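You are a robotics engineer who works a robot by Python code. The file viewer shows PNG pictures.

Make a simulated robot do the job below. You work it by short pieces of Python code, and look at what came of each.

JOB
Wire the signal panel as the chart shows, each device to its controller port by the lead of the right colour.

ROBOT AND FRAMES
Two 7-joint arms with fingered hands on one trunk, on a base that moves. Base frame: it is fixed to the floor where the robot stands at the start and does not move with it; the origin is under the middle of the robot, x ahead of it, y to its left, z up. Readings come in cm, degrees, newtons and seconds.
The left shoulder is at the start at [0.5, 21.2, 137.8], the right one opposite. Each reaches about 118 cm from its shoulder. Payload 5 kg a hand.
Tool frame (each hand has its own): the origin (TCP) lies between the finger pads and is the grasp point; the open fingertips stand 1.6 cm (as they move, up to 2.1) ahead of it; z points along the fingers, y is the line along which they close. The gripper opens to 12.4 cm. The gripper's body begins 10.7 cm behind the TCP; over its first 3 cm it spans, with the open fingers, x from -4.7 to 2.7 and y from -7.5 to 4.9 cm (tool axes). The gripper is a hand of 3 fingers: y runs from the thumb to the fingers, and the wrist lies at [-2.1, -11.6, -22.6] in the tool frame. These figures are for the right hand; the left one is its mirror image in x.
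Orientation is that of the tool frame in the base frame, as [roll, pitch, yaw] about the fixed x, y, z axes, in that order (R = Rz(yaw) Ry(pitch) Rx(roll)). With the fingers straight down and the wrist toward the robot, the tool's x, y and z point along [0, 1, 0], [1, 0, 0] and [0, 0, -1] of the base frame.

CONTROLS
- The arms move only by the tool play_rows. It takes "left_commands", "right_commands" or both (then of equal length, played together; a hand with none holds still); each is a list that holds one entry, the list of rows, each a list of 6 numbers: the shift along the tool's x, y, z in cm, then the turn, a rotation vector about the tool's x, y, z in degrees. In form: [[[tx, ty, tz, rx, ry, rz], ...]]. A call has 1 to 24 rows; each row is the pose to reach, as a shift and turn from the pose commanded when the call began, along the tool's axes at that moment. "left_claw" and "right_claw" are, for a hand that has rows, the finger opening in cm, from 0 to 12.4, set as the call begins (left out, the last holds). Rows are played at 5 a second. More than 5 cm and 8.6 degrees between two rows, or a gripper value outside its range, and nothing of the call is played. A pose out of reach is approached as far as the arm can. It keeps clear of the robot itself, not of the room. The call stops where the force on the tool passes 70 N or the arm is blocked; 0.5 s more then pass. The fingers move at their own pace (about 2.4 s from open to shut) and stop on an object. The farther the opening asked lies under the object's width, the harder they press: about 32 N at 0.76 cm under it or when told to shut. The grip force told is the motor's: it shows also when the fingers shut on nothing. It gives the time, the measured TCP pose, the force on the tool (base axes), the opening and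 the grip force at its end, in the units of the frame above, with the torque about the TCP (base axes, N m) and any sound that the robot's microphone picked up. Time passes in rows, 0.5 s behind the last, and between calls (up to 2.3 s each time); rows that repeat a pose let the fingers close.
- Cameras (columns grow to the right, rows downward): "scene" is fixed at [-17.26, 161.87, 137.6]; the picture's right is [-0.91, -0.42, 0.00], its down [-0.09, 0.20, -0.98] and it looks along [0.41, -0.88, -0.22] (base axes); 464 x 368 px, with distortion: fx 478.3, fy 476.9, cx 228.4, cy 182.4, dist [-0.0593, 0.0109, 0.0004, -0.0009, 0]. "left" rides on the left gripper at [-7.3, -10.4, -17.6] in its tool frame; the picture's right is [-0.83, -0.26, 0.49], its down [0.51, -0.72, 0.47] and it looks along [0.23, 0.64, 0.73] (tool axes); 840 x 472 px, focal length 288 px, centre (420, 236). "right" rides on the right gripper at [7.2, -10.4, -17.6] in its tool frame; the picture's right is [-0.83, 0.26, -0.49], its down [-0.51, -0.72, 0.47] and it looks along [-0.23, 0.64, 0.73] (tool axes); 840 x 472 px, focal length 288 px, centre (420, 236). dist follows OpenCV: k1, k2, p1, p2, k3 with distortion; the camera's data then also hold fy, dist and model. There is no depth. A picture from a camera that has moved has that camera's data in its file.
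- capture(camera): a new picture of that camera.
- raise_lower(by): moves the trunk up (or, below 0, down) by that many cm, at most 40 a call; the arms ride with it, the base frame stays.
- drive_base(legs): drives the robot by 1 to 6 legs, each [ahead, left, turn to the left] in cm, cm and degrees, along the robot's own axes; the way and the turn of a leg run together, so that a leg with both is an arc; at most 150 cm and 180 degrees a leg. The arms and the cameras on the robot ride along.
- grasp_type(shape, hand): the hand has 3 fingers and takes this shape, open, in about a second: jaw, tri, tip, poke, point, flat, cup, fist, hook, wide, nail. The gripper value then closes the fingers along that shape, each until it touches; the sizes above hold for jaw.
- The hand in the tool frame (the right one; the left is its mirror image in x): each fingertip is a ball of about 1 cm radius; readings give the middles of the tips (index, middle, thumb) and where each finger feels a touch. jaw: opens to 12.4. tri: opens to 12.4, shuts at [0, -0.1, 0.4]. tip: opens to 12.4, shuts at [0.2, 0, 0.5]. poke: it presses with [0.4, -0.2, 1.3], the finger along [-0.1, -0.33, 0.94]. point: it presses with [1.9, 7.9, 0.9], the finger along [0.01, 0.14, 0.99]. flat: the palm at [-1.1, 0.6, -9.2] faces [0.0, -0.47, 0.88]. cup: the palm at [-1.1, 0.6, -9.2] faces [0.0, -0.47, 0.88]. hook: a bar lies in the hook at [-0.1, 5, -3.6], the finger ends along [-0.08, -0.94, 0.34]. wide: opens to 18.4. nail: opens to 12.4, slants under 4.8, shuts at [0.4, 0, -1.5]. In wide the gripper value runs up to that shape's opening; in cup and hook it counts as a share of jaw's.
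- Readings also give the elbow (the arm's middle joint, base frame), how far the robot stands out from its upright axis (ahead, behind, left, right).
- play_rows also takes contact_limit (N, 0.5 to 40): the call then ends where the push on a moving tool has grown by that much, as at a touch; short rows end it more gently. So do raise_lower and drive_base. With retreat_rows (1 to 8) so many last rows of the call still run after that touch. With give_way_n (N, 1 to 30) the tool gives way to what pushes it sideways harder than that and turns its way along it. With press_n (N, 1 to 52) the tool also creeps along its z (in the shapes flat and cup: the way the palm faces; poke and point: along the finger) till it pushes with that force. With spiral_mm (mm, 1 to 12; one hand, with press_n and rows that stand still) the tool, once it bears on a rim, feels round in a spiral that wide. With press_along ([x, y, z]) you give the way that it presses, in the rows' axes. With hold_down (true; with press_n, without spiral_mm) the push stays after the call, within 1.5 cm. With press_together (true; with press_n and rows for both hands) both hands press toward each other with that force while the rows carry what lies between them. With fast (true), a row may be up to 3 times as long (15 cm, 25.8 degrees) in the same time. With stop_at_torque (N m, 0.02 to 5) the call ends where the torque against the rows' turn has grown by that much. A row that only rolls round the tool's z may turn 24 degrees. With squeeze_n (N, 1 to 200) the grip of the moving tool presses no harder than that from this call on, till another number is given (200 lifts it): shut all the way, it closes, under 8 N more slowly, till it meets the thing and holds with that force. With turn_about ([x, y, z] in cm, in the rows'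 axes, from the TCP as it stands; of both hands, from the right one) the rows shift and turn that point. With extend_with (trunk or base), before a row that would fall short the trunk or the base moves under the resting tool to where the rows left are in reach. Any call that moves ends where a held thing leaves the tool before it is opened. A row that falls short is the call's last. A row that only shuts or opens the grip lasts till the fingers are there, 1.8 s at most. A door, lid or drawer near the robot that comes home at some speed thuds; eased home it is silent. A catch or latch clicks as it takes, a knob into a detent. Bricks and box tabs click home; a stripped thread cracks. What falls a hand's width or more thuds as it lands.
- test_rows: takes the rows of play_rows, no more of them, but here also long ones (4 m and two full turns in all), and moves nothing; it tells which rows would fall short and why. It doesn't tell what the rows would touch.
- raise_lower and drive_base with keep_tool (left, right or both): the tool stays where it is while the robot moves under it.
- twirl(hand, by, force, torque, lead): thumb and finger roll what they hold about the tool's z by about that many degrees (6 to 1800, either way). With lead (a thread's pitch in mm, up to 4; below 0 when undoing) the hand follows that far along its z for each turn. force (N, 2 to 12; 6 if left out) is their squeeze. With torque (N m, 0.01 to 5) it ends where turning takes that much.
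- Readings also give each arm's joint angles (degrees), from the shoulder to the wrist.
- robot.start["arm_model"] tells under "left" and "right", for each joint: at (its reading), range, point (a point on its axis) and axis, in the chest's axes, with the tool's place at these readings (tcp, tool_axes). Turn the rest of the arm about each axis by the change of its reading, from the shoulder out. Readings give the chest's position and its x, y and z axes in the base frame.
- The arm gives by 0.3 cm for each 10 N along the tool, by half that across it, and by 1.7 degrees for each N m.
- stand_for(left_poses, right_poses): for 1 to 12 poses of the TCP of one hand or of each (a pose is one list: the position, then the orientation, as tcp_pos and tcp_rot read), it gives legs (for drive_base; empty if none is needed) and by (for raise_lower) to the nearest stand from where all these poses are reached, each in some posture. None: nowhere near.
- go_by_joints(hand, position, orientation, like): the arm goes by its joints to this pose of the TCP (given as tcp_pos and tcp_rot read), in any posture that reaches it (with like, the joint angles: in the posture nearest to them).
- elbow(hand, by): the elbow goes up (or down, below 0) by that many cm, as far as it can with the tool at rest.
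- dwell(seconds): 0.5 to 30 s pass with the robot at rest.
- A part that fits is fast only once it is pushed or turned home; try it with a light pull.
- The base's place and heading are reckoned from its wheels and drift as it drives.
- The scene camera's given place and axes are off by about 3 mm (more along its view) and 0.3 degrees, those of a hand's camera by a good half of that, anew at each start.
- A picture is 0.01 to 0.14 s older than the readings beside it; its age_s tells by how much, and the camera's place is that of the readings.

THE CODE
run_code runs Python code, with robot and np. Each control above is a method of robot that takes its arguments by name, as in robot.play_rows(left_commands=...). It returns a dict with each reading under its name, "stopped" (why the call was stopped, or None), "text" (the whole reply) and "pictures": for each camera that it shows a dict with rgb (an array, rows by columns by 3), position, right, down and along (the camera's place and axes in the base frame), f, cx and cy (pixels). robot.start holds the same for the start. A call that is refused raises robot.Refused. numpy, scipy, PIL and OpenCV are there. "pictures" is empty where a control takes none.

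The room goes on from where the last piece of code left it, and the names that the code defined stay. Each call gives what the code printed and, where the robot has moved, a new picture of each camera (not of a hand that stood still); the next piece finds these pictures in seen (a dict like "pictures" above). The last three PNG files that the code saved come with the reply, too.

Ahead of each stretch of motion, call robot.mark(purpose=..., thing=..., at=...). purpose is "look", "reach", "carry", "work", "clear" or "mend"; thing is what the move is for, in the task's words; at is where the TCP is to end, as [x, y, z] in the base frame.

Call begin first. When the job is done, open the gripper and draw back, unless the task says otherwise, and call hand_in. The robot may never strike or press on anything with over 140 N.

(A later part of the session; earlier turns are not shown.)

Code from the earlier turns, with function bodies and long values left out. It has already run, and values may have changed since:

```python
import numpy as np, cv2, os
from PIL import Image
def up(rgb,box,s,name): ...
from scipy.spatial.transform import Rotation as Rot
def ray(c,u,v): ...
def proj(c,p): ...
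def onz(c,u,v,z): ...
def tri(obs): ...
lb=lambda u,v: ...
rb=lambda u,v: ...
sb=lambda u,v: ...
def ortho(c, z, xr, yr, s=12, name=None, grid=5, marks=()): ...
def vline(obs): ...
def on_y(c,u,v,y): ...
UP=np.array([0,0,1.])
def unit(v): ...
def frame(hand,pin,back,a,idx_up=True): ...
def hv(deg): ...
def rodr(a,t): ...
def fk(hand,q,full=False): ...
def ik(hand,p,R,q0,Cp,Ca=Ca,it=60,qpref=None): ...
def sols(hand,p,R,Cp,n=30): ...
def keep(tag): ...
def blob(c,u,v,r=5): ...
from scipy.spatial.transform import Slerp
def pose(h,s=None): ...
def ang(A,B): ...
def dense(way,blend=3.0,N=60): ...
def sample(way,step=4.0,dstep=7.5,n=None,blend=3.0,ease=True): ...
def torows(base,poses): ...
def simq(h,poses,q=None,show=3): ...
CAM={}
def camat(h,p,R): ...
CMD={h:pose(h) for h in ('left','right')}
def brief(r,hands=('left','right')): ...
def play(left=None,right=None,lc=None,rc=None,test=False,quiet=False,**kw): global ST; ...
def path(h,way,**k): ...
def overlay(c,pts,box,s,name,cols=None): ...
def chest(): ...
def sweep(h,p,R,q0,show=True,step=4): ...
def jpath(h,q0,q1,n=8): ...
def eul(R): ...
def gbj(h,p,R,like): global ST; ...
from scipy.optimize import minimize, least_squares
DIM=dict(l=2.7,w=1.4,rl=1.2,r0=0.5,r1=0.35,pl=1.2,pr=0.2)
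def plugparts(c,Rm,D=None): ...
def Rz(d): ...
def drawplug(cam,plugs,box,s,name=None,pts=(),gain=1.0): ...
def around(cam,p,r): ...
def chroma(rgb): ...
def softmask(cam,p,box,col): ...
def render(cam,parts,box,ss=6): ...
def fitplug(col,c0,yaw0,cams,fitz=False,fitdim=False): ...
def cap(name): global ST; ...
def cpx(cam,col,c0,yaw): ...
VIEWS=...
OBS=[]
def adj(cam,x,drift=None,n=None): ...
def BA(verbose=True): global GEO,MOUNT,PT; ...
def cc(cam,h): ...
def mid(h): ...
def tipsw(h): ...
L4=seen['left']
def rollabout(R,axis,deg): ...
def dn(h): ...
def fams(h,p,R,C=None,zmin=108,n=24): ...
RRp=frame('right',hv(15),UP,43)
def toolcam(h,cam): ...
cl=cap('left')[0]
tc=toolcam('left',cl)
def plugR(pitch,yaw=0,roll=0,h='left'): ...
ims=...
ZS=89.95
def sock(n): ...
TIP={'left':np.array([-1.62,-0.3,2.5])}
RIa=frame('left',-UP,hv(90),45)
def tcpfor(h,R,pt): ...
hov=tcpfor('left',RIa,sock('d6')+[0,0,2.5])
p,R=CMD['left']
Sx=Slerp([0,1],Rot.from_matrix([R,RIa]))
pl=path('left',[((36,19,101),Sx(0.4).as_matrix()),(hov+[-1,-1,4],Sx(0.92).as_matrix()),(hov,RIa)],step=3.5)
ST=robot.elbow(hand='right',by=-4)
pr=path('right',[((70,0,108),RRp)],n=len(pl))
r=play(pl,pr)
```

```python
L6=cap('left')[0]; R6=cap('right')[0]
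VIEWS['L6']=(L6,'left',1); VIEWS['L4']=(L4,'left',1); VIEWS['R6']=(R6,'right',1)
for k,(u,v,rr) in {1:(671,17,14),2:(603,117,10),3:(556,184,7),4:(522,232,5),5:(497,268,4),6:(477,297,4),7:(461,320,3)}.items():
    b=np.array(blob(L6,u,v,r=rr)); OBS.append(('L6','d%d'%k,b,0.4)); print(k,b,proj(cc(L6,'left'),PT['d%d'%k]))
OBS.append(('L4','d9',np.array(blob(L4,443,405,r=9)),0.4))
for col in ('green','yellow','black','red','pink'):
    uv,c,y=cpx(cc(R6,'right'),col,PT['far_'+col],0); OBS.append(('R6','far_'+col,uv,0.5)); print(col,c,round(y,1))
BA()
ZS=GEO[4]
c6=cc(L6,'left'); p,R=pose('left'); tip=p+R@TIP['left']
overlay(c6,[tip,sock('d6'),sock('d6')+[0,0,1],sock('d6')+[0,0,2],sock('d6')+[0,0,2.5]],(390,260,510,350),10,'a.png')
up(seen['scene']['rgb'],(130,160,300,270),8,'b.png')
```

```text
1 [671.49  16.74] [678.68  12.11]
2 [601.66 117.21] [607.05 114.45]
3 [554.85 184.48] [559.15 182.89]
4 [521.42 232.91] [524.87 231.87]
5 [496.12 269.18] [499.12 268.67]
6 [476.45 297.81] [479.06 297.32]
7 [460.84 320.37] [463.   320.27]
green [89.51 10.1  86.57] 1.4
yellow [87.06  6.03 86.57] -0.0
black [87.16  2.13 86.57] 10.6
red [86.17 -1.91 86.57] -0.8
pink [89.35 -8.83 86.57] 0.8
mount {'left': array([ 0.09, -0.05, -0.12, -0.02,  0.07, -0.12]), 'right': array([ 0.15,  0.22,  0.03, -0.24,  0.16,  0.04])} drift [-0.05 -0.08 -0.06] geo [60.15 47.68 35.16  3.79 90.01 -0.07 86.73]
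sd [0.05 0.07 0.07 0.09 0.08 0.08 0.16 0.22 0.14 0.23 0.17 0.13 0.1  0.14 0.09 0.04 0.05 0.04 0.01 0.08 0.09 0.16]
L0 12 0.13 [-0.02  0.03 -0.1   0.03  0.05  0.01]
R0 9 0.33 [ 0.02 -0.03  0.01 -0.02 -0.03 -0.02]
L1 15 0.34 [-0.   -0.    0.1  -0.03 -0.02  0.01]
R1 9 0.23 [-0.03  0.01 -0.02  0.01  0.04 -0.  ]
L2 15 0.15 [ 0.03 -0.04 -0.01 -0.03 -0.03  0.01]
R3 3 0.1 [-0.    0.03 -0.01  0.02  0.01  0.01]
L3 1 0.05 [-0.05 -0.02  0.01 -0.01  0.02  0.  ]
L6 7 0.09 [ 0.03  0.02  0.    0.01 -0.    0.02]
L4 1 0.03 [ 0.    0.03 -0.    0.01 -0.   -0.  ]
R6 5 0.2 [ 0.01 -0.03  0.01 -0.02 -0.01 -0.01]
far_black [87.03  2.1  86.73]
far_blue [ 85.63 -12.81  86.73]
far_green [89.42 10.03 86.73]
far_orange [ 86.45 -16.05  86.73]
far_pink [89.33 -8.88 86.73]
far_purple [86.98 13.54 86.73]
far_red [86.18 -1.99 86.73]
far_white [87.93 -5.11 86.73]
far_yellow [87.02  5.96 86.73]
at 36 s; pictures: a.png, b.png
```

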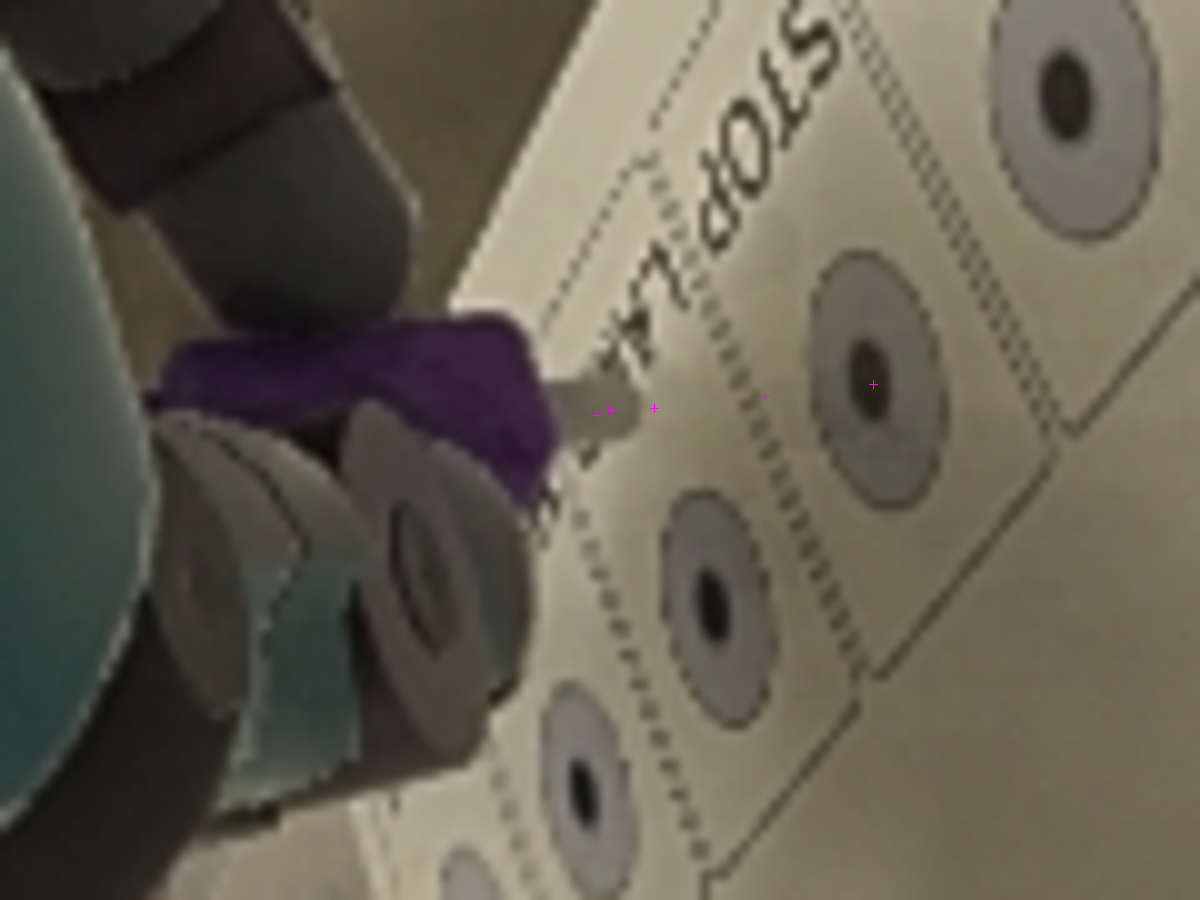

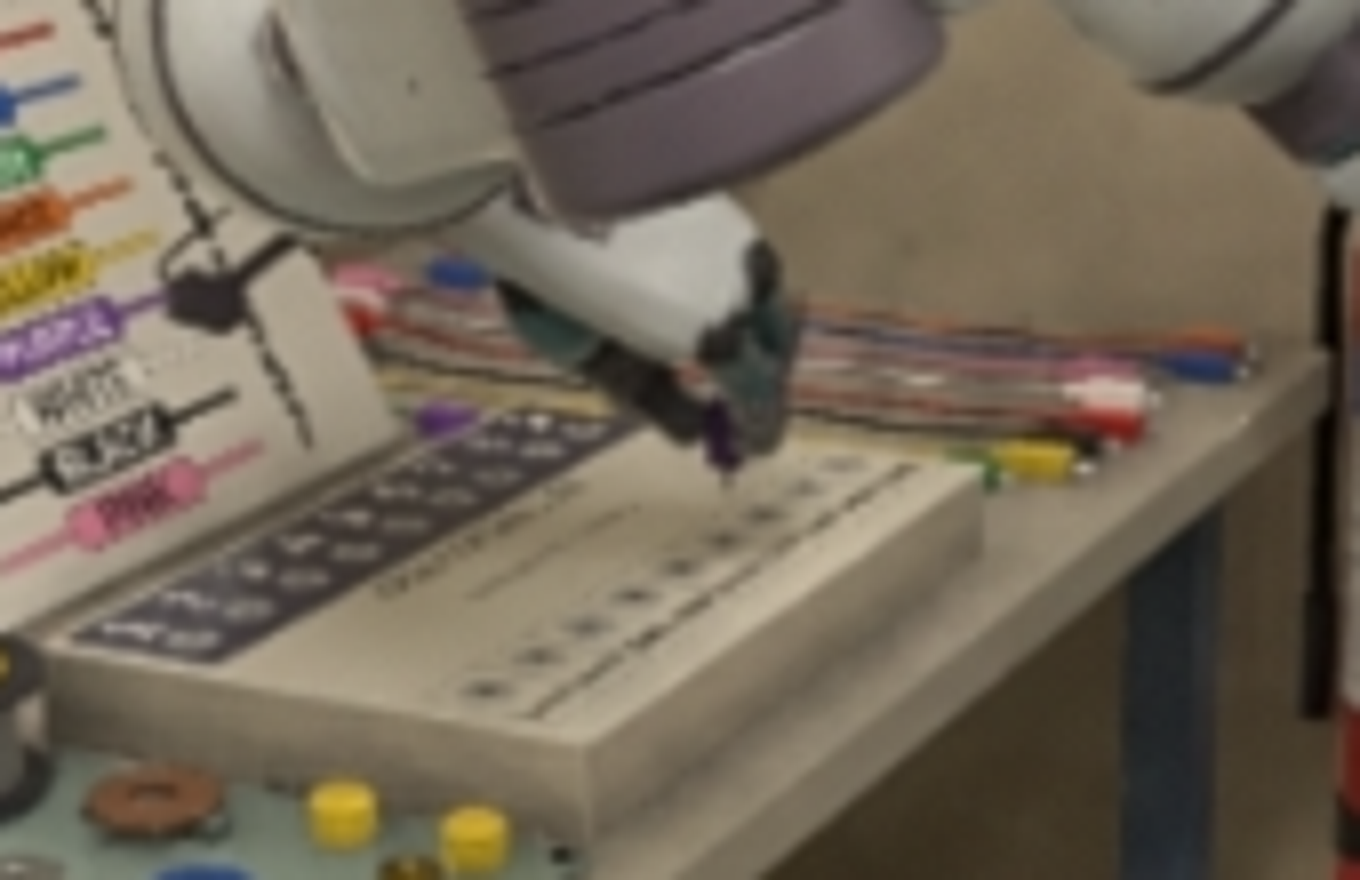

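```python
robot.mark(purpose='work',thing='purple plug into STOP',at=[47.4,32.0,92.3])
p,R=CMD['left']; p=p+[-0.04,-0.05,0]
pl=[(p-[0,0,z],R) for z in (0.5,1.0,1.4,1.7,1.95,2.2,2.4,2.6,2.8,3.0,3.2,3.4)]
r=play(pl,contact_limit=3); print(r['left_fingertips'])
def lookpin(h,sn,name='a.png',gain=1.5):
    cam=cap(h)[0]; c=cc(cam,h); box=(400,265,500,335) if h=='left' else (340,265,440,335)
    im=overlay(c,[sock(sn),sock(sn)+[0,0,1],sock(sn)+[0,0,2],sock(sn)+[0,0,3]],box,10,None); Image.fromarray(np.clip(im*gain,0,255).astype(np.uint8)).save(name); return c
c=lookpin('left','d6')
```

```text
left err [-0.04 -0.01  0.93] 0.08
t 38.5 stopped: stopped in row 9 (left hand): the force on the tool changed by as much as was asked; the commanded pose now lies on the row's line, as far along as the tool got
left p [47.34, 31.98, 92.89] rot [179.9, -45.0, -89.9] F [-0.3, -0.2, -1.2] w 1.03 g 13.3 q [62.8, 53.3, -77.6, 99.8, 123.6, -83.5, -158.7] elb [26.94, 75.33, 120.91]
  | left_touch: [[-0.34, 0.54, 0.48], -, [-0.19, -0.79, 0.3]]
  | left joints allow a turn about the tool's z of: [30.0, -170.0]
  | stops so far: 1
  | stopped in row 9 (left hand): the force on the tool changed by as much as was asked; the commanded pose now lies on the row's line, as far along as the tool got
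[[-0.32, 1.25, 0.53], [1.17, -0.28, -7.05], [-0.15, -1.64, 0.27]]
at 39 s; pictures: scene, left, a.png
```

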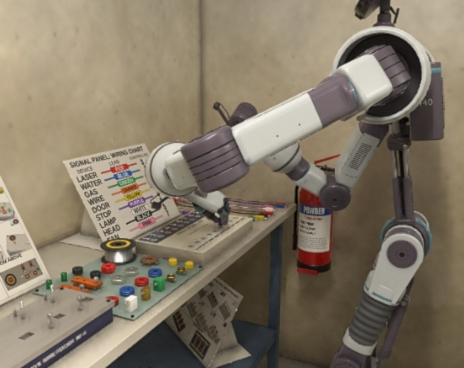

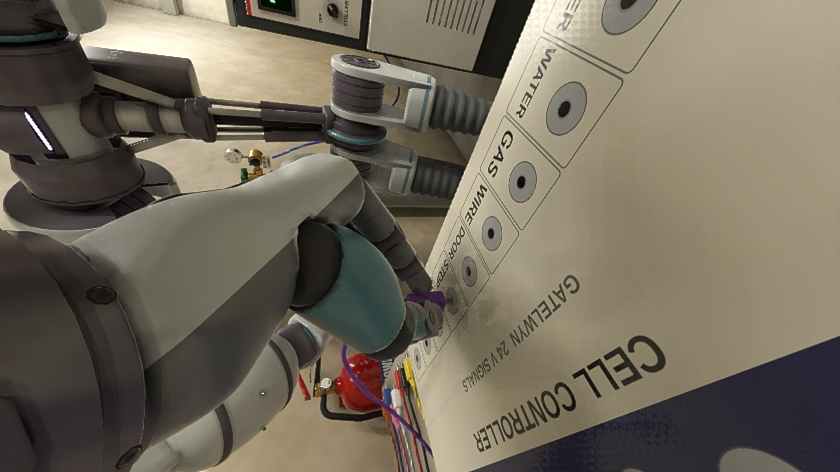

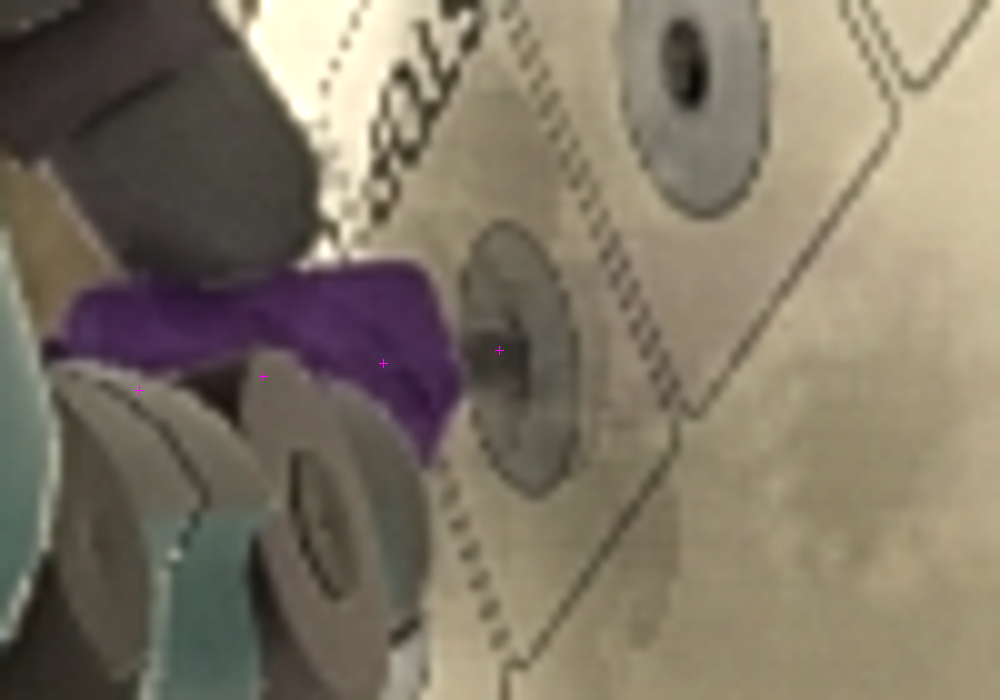

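```python
r=play([CMD['left']]*3,press_n=15,press_along=dn('left'),spiral_mm=2); print(r['left_fingertips'],r['left_torque'])
c=lookpin('left','d6')
```

```text
left err [-0.03  0.23 -0.61] 1.57
t 55.5 stopped: None
left p [47.31, 32.21, 92.28] rot [-179.4, -46.4, -89.9] F [1.5, 0.0, 6.0] w 0.97 g 20.2 q [59.7, 53.6, -74.5, 99.6, 122.9, -83.5, -159.9] elb [26.31, 75.4, 119.62]
  | left_mean force: [0.44, 0.7, 5.81]
  | left_touch: [[-0.28, 0.64, 0.52], -, [-0.21, -0.84, 0.35]]
  | right_mean force: [-0.02, -0.02, 0.06]
  | left joints allow a turn about the tool's z of: [20.0, -170.0]
  | the left tool went since the first touch: [-0.05, 0.19, -0.41]
  | stops so far: 1
[[-0.33, 1.2, 0.51], [1.17, -0.28, -7.05], [-0.15, -1.64, 0.27]] [-0.03, -0.06, 0.03]
at 56 s; pictures: scene, left, a.png
```

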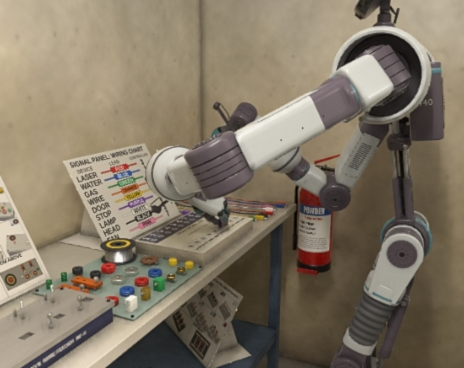

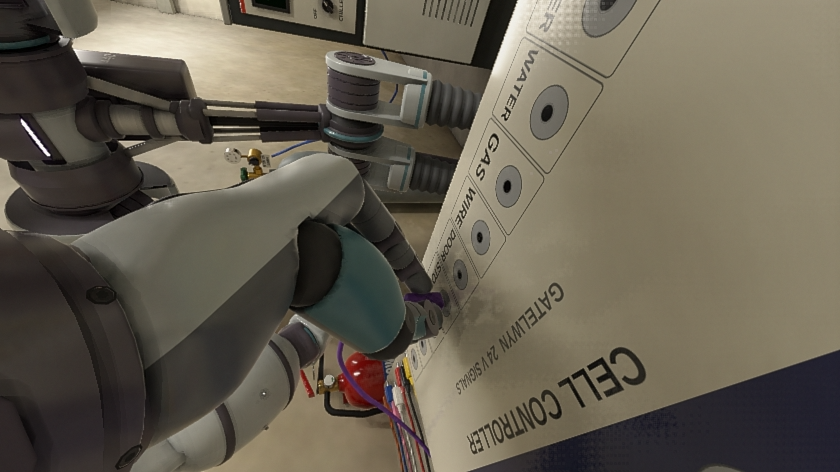

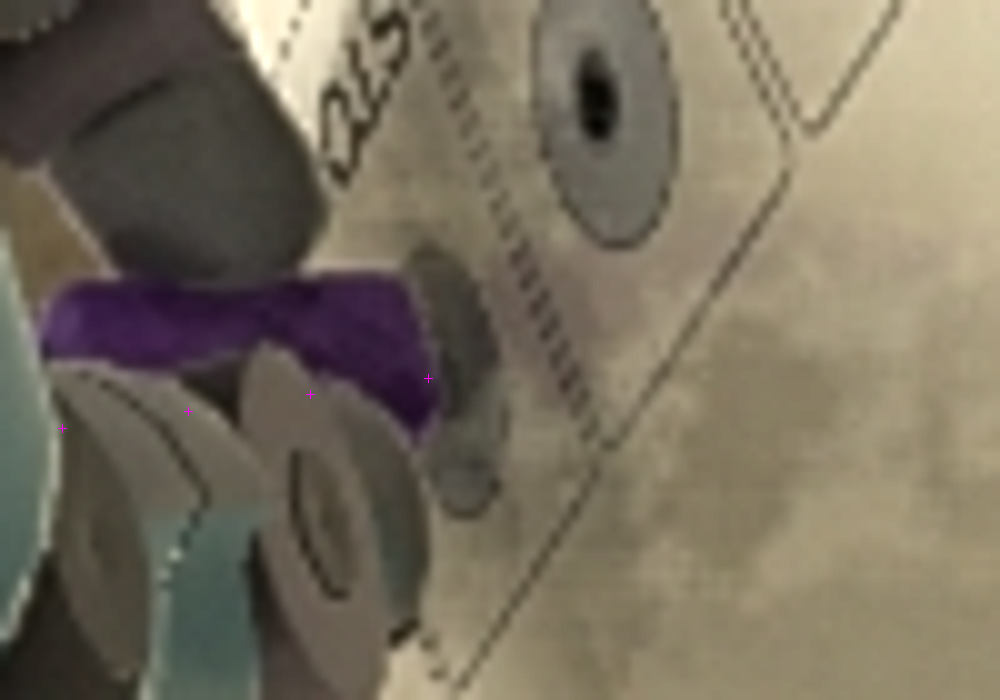

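```python
def ringfit(c,P,verbose=False):
    """pixel of a socket's centre, by matching a ring template in a rectified patch"""
    s=16; xs=np.arange(-1.7,1.701,1/s); X,Y=np.meshgrid(xs,xs,indexing='ij')
    uv=proj(c,np.stack([P[0]+X,P[1]+Y,np.full_like(X,P[2])],-1).reshape(-1,3)).reshape(X.shape+(2,)).astype(np.float32)
    if uv[...,0].min()<0 or uv[...,0].max()>839 or uv[...,1].min()<0 or uv[...,1].max()>471: return None
    im=cv2.remap(np.asarray(c['rgb']).astype(np.float32).mean(2),uv[...,0],uv[...,1],cv2.INTER_CUBIC)
    t=np.arange(-0.75,0.751,1/s); A,B=np.meshgrid(t,t,indexing='ij'); T=cv2.GaussianBlur((np.hypot(A,B)>0.3).astype(np.float32),(0,0),1.5)
    m=cv2.matchTemplate(im,T,cv2.TM_CCOEFF_NORMED); i,j=np.unravel_index(m.argmax(),m.shape)
    if m[i,j]<0.8 or min(i,j)==0 or i==m.shape[0]-1 or j==m.shape[1]-1: return None
    di=0.5*(m[i-1,j]-m[i+1,j])/(m[i-1,j]-2*m[i,j]+m[i+1,j]); dj=0.5*(m[i,j-1]-m[i,j+1])/(m[i,j-1]-2*m[i,j]+m[i,j+1])
    off=np.array([xs[0]+(i+di)/s+0.75,xs[0]+(j+dj)/s+0.75,0]); return proj(c,P+off),off,m[i,j]
def reloc(c,names=None,show=True):
    ob=[]
    for n in names or [a+str(k) for a in 'cd' for k in range(1,10)]:
        if (sock(n)-c['position'])@c['along']<3: continue
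        f=ringfit(c,sock(n))
        if f: ob.append((n,f[0],f[1]))
    if not ob: print('no sockets'); return c
    res=lambda x:np.r_[np.concatenate([(proj(adj(c,np.zeros(6),None,x),sock(n))-uv)/0.3 for n,uv,o in ob]),x/0.15]
    x=least_squares(res,np.zeros(6),loss='soft_l1').x
    if show: print('reloc',[(n,o[:2].round(2).tolist()) for n,uv,o in ob],x,np.abs(res(x)[:-6]).max()*0.3)
    return adj(c,np.zeros(6),None,x)
c7=reloc(c)
Rup=np.column_stack([[0,0,-1.],[0,1,0],[1,0,0]])
ims=[drawplug(c7,[(sock('d6')+[0,0,DIM['l']/2+d],Rup)],(400,280,470,325),12,None,gain=1.8) for d in (0,0.3)]
Image.fromarray(np.vstack(ims)).save('a.png')
```

```text
reloc [('d2', [0.21, 0.09]), ('d3', [0.19, 0.13]), ('d4', [0.18, 0.15]), ('d5', [0.19, 0.17]), ('d9', [0.11, 0.21])] [-0.11 -0.05  0.1   0.08  0.03  0.09] 0.25416487168422464
at 56 s; pictures: a.png
```

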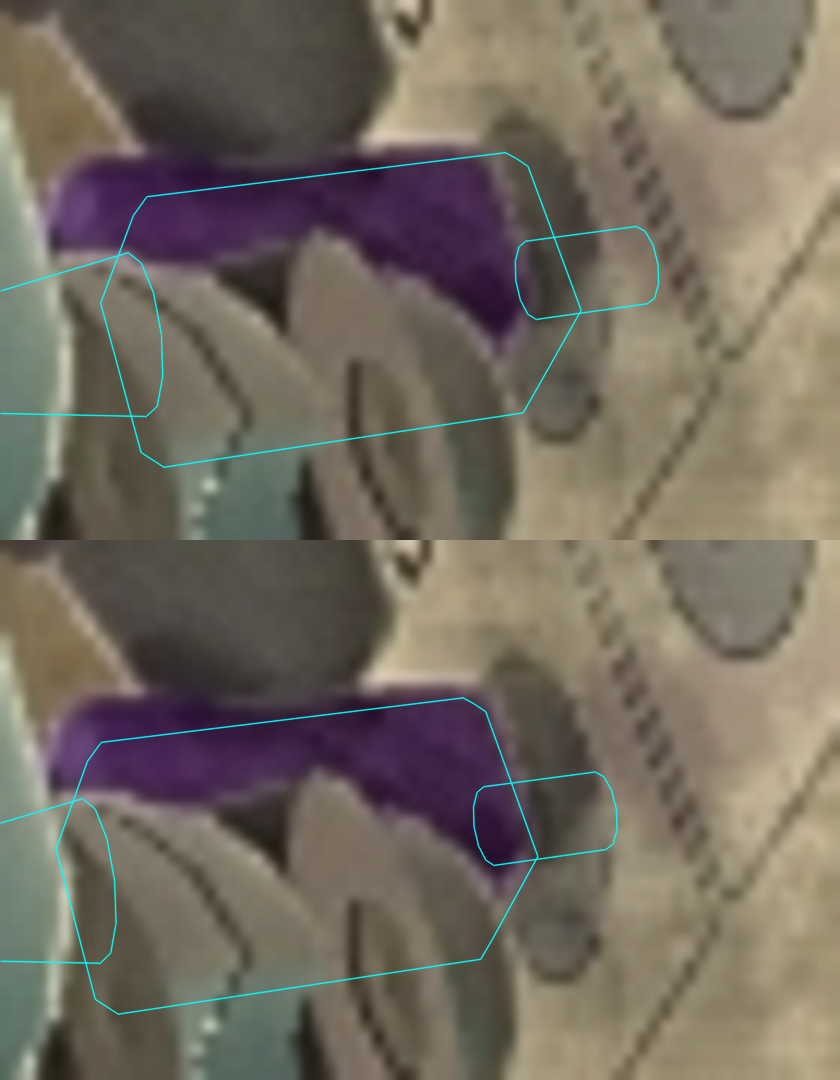

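```python
p,R=pose('left'); CMD['left']=(p-[0,0,0.1],RIa)
r=play([(p+[0.06,-0.2,-0.1],RIa)]*8,press_n=15,press_along=dn('left')); print(r['left_fingertips'],r['left_torque'])
c7=reloc(cc(cap('left')[0],'left'))
ims=[drawplug(c7,[(sock('d6')+[0,0,DIM['l']/2+d],Rup)],(400,280,470,325),12,None,gain=1.8) for d in (0,0.3)]
Image.fromarray(np.vstack(ims)).save('a.png')
```

```text
left err [ 0.01  0.15 -0.09] 1.78
t 57.5 stopped: None
left p [47.38, 32.16, 92.09] rot [-179.3, -46.6, -89.9] F [1.1, 2.9, 14.2] w 1.0 g 19.9 q [59.5, 53.3, -74.4, 99.1, 122.7, -83.6, -160.1] elb [26.02, 75.27, 119.23]
  | left_mean force: [0.69, 3.18, 12.21]
  | left_touch: [[-0.29, 0.56, 0.52], -, [-0.21, -0.84, 0.29]]
  | right_mean force: [0.23, -0.09, -0.1]
  | left joints allow a turn about the tool's z of: [20.0, -170.0]
  | heard: snap
  | stops so far: 1
[[-0.33, 1.2, 0.51], [1.17, -0.28, -7.05], [-0.08, -1.64, 0.31]] [0.01, 0.01, 0.04]
reloc [('d2', [0.18, 0.03]), ('d3', [0.17, 0.07]), ('d4', [0.14, 0.1]), ('d5', [0.14, 0.11]), ('d9', [0.12, 0.15])] [-0.07 -0.01  0.09  0.1   0.02  0.03] 0.15083320696277272
at 58 s; pictures: scene, a.png
```

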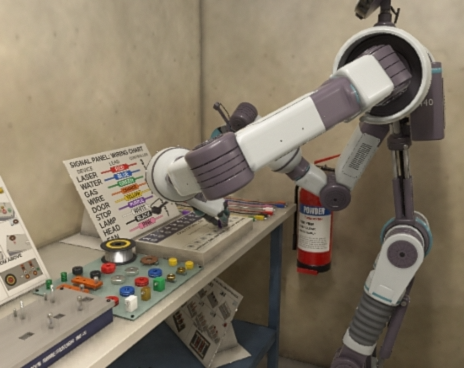

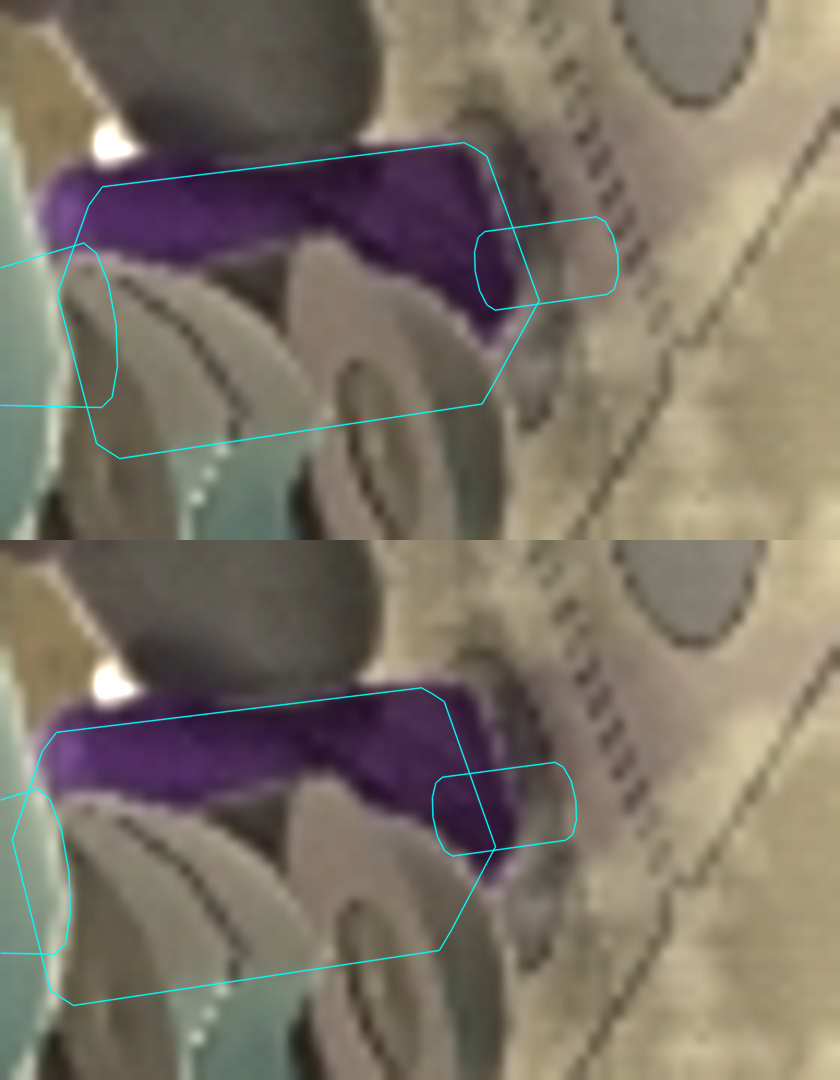

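```python
def rel(h,dlist,**kw):
    """shifts in base axes from the commanded pose, no turn"""
    p,R=CMD[h]; ps=[(p+np.array(d,float),R) for d in dlist]
    r=play(ps if h=='left' else None,ps if h=='right' else None,**kw); return r
CMD['left']=pose('left')
r=rel('left',[(0,0,0.15),(0,0,0.15),(0,0,0.15)])
```

```text
left err [ 0.    0.   -0.13] 0.0
t 58.3 stopped: None
left p [47.38, 32.16, 92.11] rot [-179.3, -46.6, -89.9] F [1.5, 2.4, 11.4] w 0.99 g 20.5 q [59.5, 53.3, -74.4, 99.2, 122.7, -83.6, -160.1] elb [26.02, 75.27, 119.23]
  | left_mean force: [0.51, 2.4, 11.47]
  | left_touch: [[-0.28, 0.62, 0.51], -, [-0.31, -0.87, 0.36]]
  | right_mean force: [0.14, -0.33, -0.19]
  | left joints allow a turn about the tool's z of: [20.0, -170.0]
  | stops so far: 1
at 58 s; pictures: scene
```

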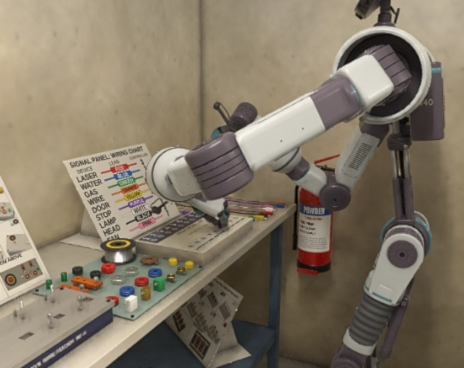

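```python
CMD['left']=(pose('left')[0]+[0,0,-0.6],RIa)
r=rel('left',[(0,0.05,0.4),(0,0.08,0.75),(0,0.08,0.75),(0,0.08,0.75)])
```

```text
left err [-0.18 -0.25  0.06] 1.51
t 59.3 stopped: None
left p [47.2, 31.99, 92.32] rot [-179.3, -46.3, -89.9] F [1.0, -1.6, -6.2] w 0.96 g 20.0 q [59.6, 53.4, -74.2, 99.6, 122.6, -83.6, -159.5] elb [26.19, 75.61, 119.41]
  | left_mean force: [0.82, -0.35, -6.69]
  | left_touch: [[-0.43, 0.43, 0.46], -, [-0.34, -0.9, 0.36]]
  | right_mean force: [-0.1, 0.26, -0.23]
  | left joints allow a turn about the tool's z of: [30.0, -170.0]
  | stops so far: 1
at 59 s; pictures: scene
```

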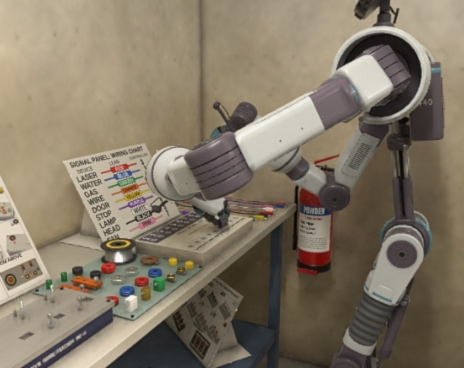

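```python
robot.mark(purpose='clear',thing='purple plug in STOP',at=[48,50,108])
CMD['left']=(pose('left')[0]+[0,0,0.25],pose('left')[1])
p,R=CMD['left']; p0=p+[0.1,0,-0.3]
pl=[(p0,R)]*3+sample([(p0,R),(p0+[0,3,5],RIa),(np.array([48,50,108.]),RIa)],step=3.5,blend=2)
r=play(pl,lc=3.2)
```

```text
left err [ 0.04  0.16 -0.12] 0.36
t 62.0 stopped: None
left p [48.04, 50.16, 107.88] rot [179.8, -45.3, -90.0] F [-0.4, 0.3, 0.4] w 3.49 g 0.0 q [67.4, 68.6, -67.2, 98.7, 132.6, -102.9, -162.6] elb [19.33, 82.18, 128.66]
  | left joints allow a turn about the tool's z of: [20.0, -160.0]
  | stops so far: 1
at 62 s; pictures: scene, left
```

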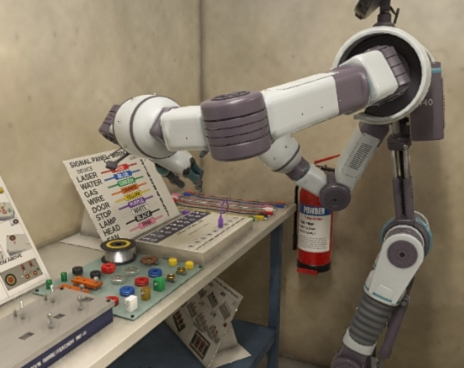

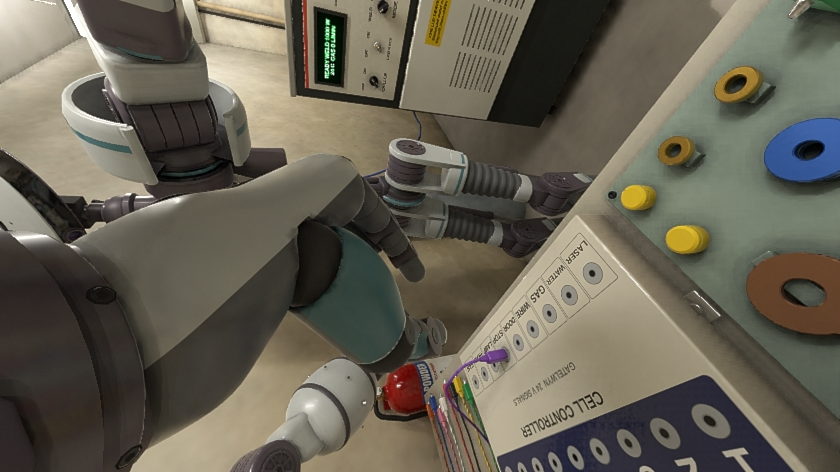

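```python
L8=cap('left')[0]; c8=reloc(cc(L8,'left')); S8=seen['scene']
im=overlay(c8,[sock('d6')+[0,0,z] for z in range(0,14,2)],(420,320,560,472),7,None); Image.fromarray(im).save('a.png')
overlay(S8,[sock('d6')+[0,0,z] for z in range(0,14,2)],(160,180,280,260),11,'b.png');
```

```text
reloc [('c1', [0.06, 0.03]), ('c2', [0.05, 0.02]), ('c3', [0.05, 0.01]), ('d1', [0.01, 0.04]), ('d2', [0.0, 0.02]), ('d3', [-0.01, 0.01]), ('d4', [-0.02, -0.01]), ('d5', [-0.03, -0.03]), ('d8', [-0.07, -0.07]), ('d9', [-0.05, -0.09])] [-0.1  -0.11 -0.1   0.01 -0.04  0.1 ] 0.1706261426431297
at 62 s; pictures: a.png, b.png
```

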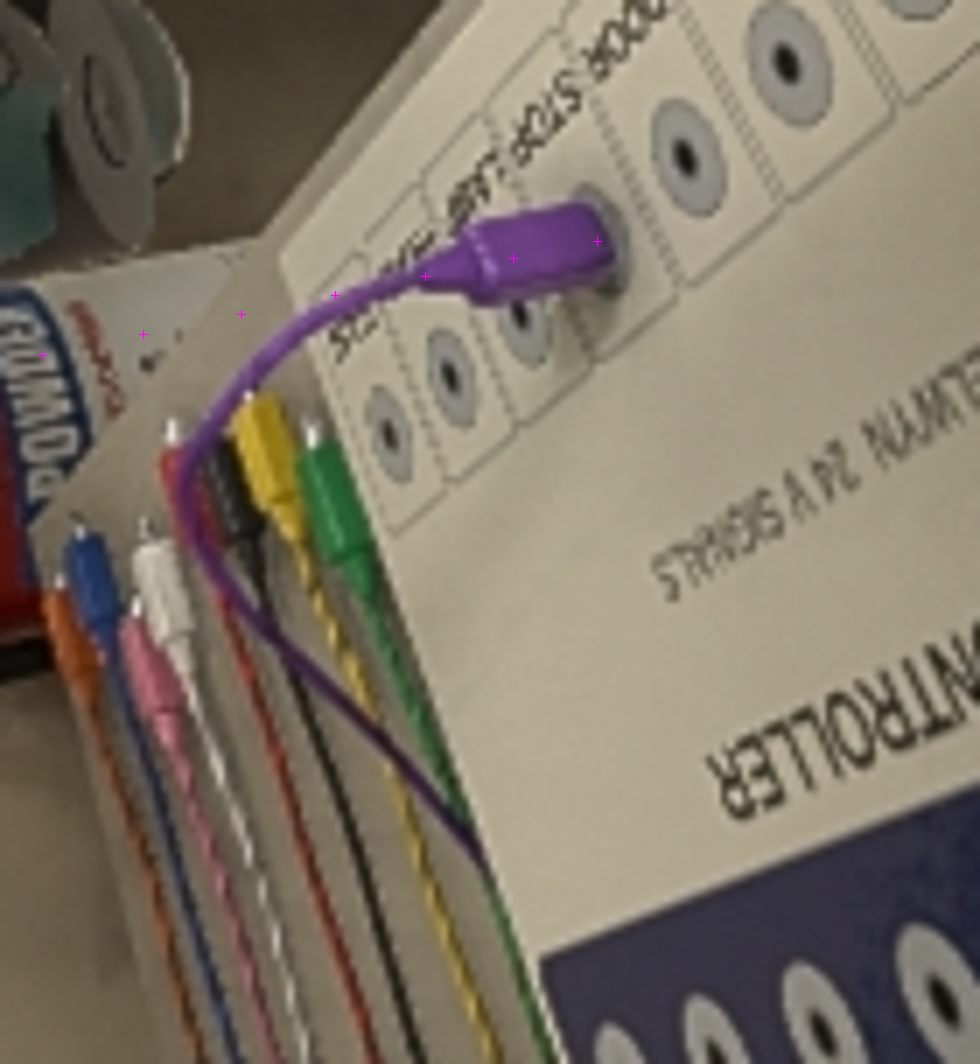

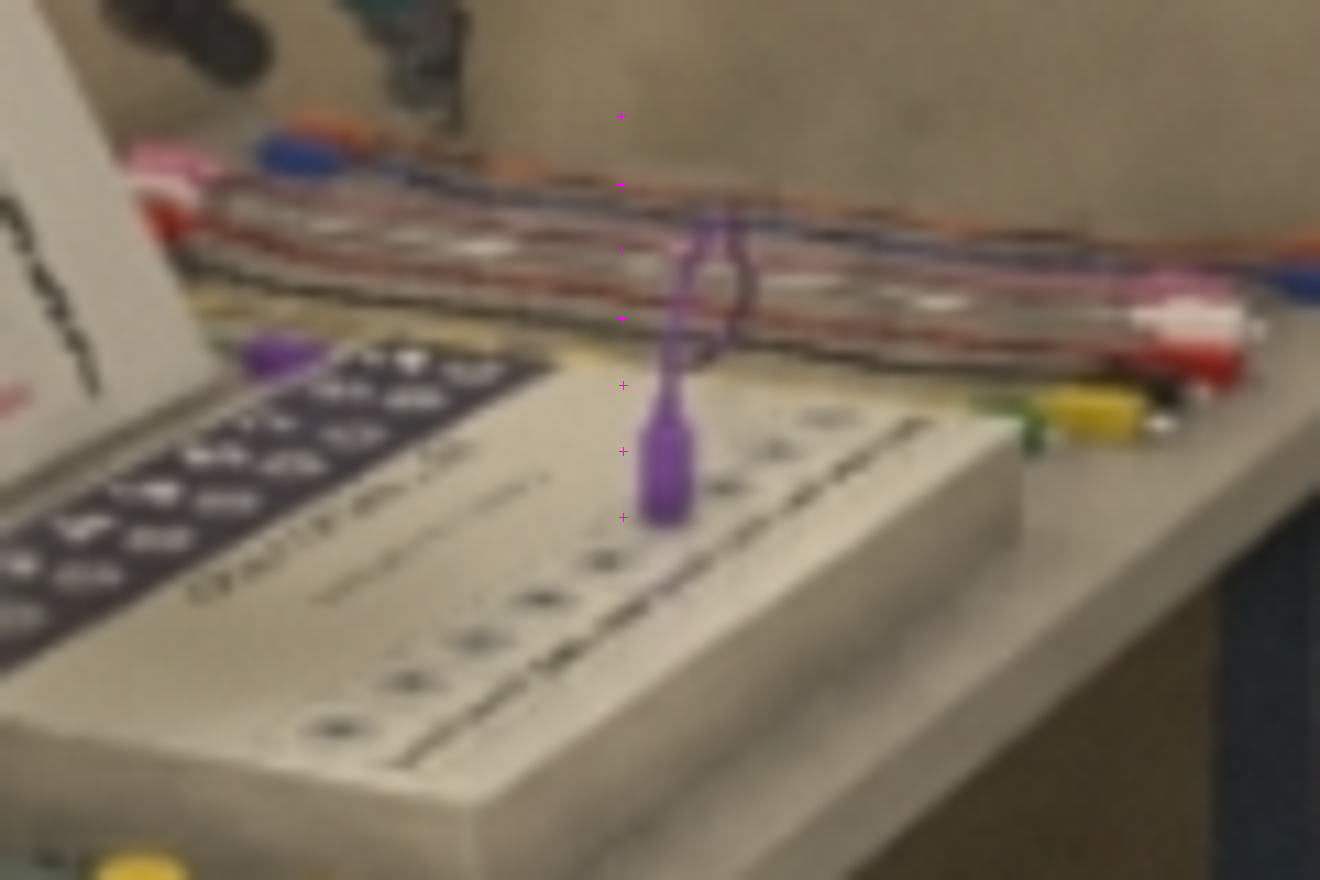

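```python
polyR=np.array([(840,220),(770,235),(640,182),(515,145),(480,155),(410,265),(408,285),(428,290),(425,305),(390,315),(390,350),(425,352),(450,367),(545,305),(600,385),(700,460),(840,472)],np.float32)
polyL=np.array([(0,225),(75,240),(200,190),(330,150),(365,160),(430,265),(430,285),(410,290),(412,305),(447,315),(447,348),(412,360),(385,372),(292,308),(240,390),(130,472),(0,472)],np.float32)
def visible(h,p,R,P):
    uv=proj(camat(h,np.array(p,float),R),np.array(P,float)); return np.round(uv),round(-cv2.pointPolygonTest(polyL if h=='left' else polyR,(float(uv[0]),float(uv[1])),True))
for tp in [(64,11,95),(65,12,93),(66,13,92),(64,14,94),(66,10,94),(67,15,96)]:
    print(tp,visible('right',tp,RRp,(70.3,13,86.8)))
pr=path('right',[((65,12,93),RRp)],step=3); simq('right',pr+[(np.array([70,13,87.6]),RRp)],show=2)
t=play(None,pr+[(np.array([68,12.5,90]),RRp),(np.array([70,13,87.6]),RRp)],test=True)
```

```text
(64, 11, 95) (array([375., 336.]), 15)
(65, 12, 93) (array([382., 322.]), 8)
(66, 13, 92) (array([393., 312.]), 2)
(64, 14, 94) (array([388., 307.]), 8)
(66, 10, 94) (array([381., 350.]), 9)
(67, 15, 96) (array([422., 319.]), -13)
0 True [ 28.  11. -22. 119. -25. -99. 101.] elbow [ 20. -11.  95.] wrist [ 50.   8. 122.]
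2 True [ 25.   9. -26. 117. -29. -96. 105.] elbow [18. -9. 93.] wrist [ 49.  11. 118.]
4 True [ 22.   8. -29. 115. -33. -94. 109.] elbow [15. -8. 92.] wrist [ 47.  15. 113.]
6 True [ 19.   6. -33. 112. -37. -92. 114.] elbow [13. -6. 92.] wrist [ 46.  18. 109.]
8 True [ 21.   4. -33.  99. -38. -84. 120.] elbow [15. -5. 92.] wrist [ 51.  20. 103.]
every row is in reach
right fingertips at the last pose, as now bent (base frame): [[71.1, 11.0, 87.4], [65.2, 12.2, 90.9], [69.6, 15.5, 87.4]]
at 62 s; pictures: scene
```

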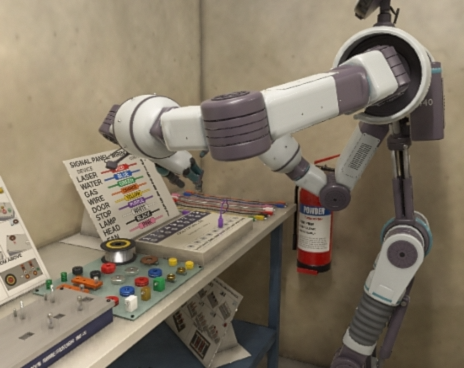

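```python
robot.mark(purpose='reach',thing='purple lead, far plug',at=[70,13,87.6])
pr=path('right',[((65,11.5,93.5),RRp)],step=3)
r=play(None,pr)
R9=cap('right')[0]; c9=cc(R9,'right')
```

```text
right err [-0.22  0.    0.13] 0.31
t 64.0 stopped: None
right p [64.78, 11.5, 93.63] rot [179.9, -43.2, 15.3] F [0.5, 0.8, 0.2] w 2.29 g 0.1 q [19.9, 8.3, -35.7, 111.5, -35.7, -93.2, 116.7] elb [13.85, -7.95, 91.94]
  | right joints allow a turn about the tool's z of: [80.0, -360.0]
  | stops so far: 1
at 64 s; pictures: scene, right
```

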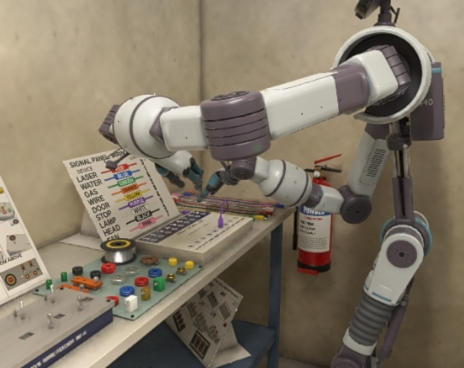

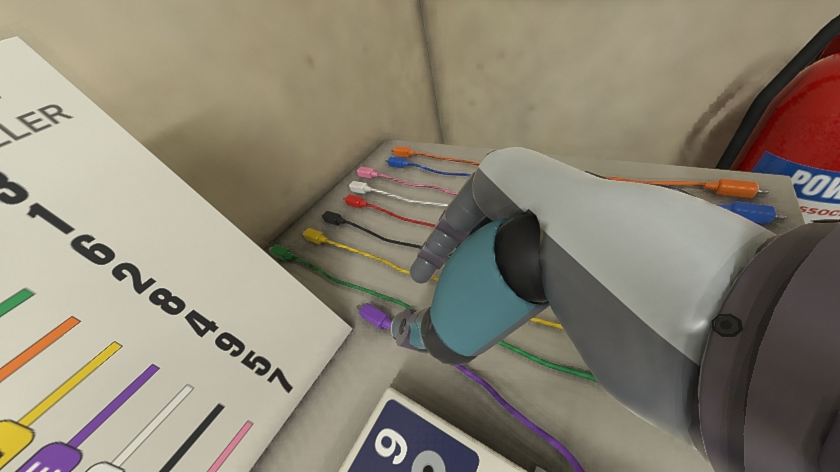

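```python
DIM.update(l=2.8,w=1.3)
ZP=86.8
for col in ('green','yellow','red','pink','blue','orange'):
    uv,c,y=cpx(c9,col,PT['far_'+col],0); OBS.append(('R9','far_'+col,uv,0.5)); print(col,c,round(y,1))
VIEWS['R9']=(R9,'right',1); VIEWS['L8']=(L8,'left',1)
for n in ('c1','c2','c3','d1','d2','d3','d4','d5','d8','d9'): OBS.append(('L8',n,ringfit(c8,sock(n))[0],0.3))
BA(); ZS=GEO[4]; ZP=GEO[6]; c9=cc(R9,'right')
uv,c,y=cpx(c9,'purple',onz(c9,373,315,ZP),0); print(c,y); FP=(c,y)
drawplug(c9,[(c,Rz(y))],(330,280,440,360),10,'a.png')
ortho(c9,86.3,(56,80),(2,24),40,'b.png',grid=1,marks=[c]);
```

```text
green [89.84  9.84 86.73] 0.8
yellow [87.34  5.75 86.73] -0.9
red [86.49 -2.24 86.73] -1.1
pink [89.69 -9.19 86.73] 1.6
blue [ 85.93 -13.16  86.73] 1.5
orange [ 86.79 -16.45  86.73] 0.8
mount {'left': array([ 0.1 , -0.07, -0.12, -0.02,  0.11, -0.07]), 'right': array([ 0.16,  0.32,  0.09, -0.18,  0.15,  0.1 ])} drift [-0.04 -0.11 -0.03] geo [60.17 47.67 35.16  3.8  89.99 -0.14 86.83]
sd [0.05 0.06 0.07 0.07 0.07 0.07 0.15 0.19 0.13 0.19 0.16 0.13 0.09 0.13 0.09 0.04 0.05 0.04 0.01 0.07 0.08 0.15]
L0 12 0.13 [-0.02  0.01 -0.09  0.02  0.04  0.01]
R0 9 0.34 [ 0.02 -0.01  0.01 -0.01 -0.03 -0.02]
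L1 15 0.35 [ 0.01 -0.    0.14 -0.03 -0.03  0.  ]
R1 9 0.23 [-0.02  0.01 -0.01  0.01  0.03  0.  ]
L2 15 0.16 [ 0.05  0.    0.02 -0.02 -0.05 -0.  ]
R3 3 0.07 [ 0.01  0.03 -0.    0.02 -0.    0.01]
L3 1 0.05 [-0.06 -0.02  0.01 -0.01  0.02  0.  ]
L6 7 0.08 [ 0.04  0.03  0.01  0.   -0.01  0.  ]
L4 1 0.03 [ 0.    0.02 -0.    0.01 -0.   -0.  ]
R6 5 0.21 [ 0.02 -0.05  0.03 -0.04 -0.02 -0.02]
R9 6 0.11 [-0.03  0.01 -0.06  0.02  0.04 -0.  ]
L8 10 0.06 [-0.02 -0.05 -0.03  0.01 -0.    0.03]
far_black [86.98  2.09 86.83]
far_blue [ 85.56 -12.8   86.83]
far_green [89.38  9.98 86.83]
far_orange [ 86.38 -16.02  86.83]
far_pink [89.26 -8.87 86.83]
far_purple [86.93 13.5  86.83]
far_red [86.12 -1.99 86.83]
far_white [87.86 -5.12 86.83]
far_yellow [86.97  5.93 86.83]
[71.66 12.21 86.83] -5.159792070542403
at 64 s; pictures: a.png, b.png
```

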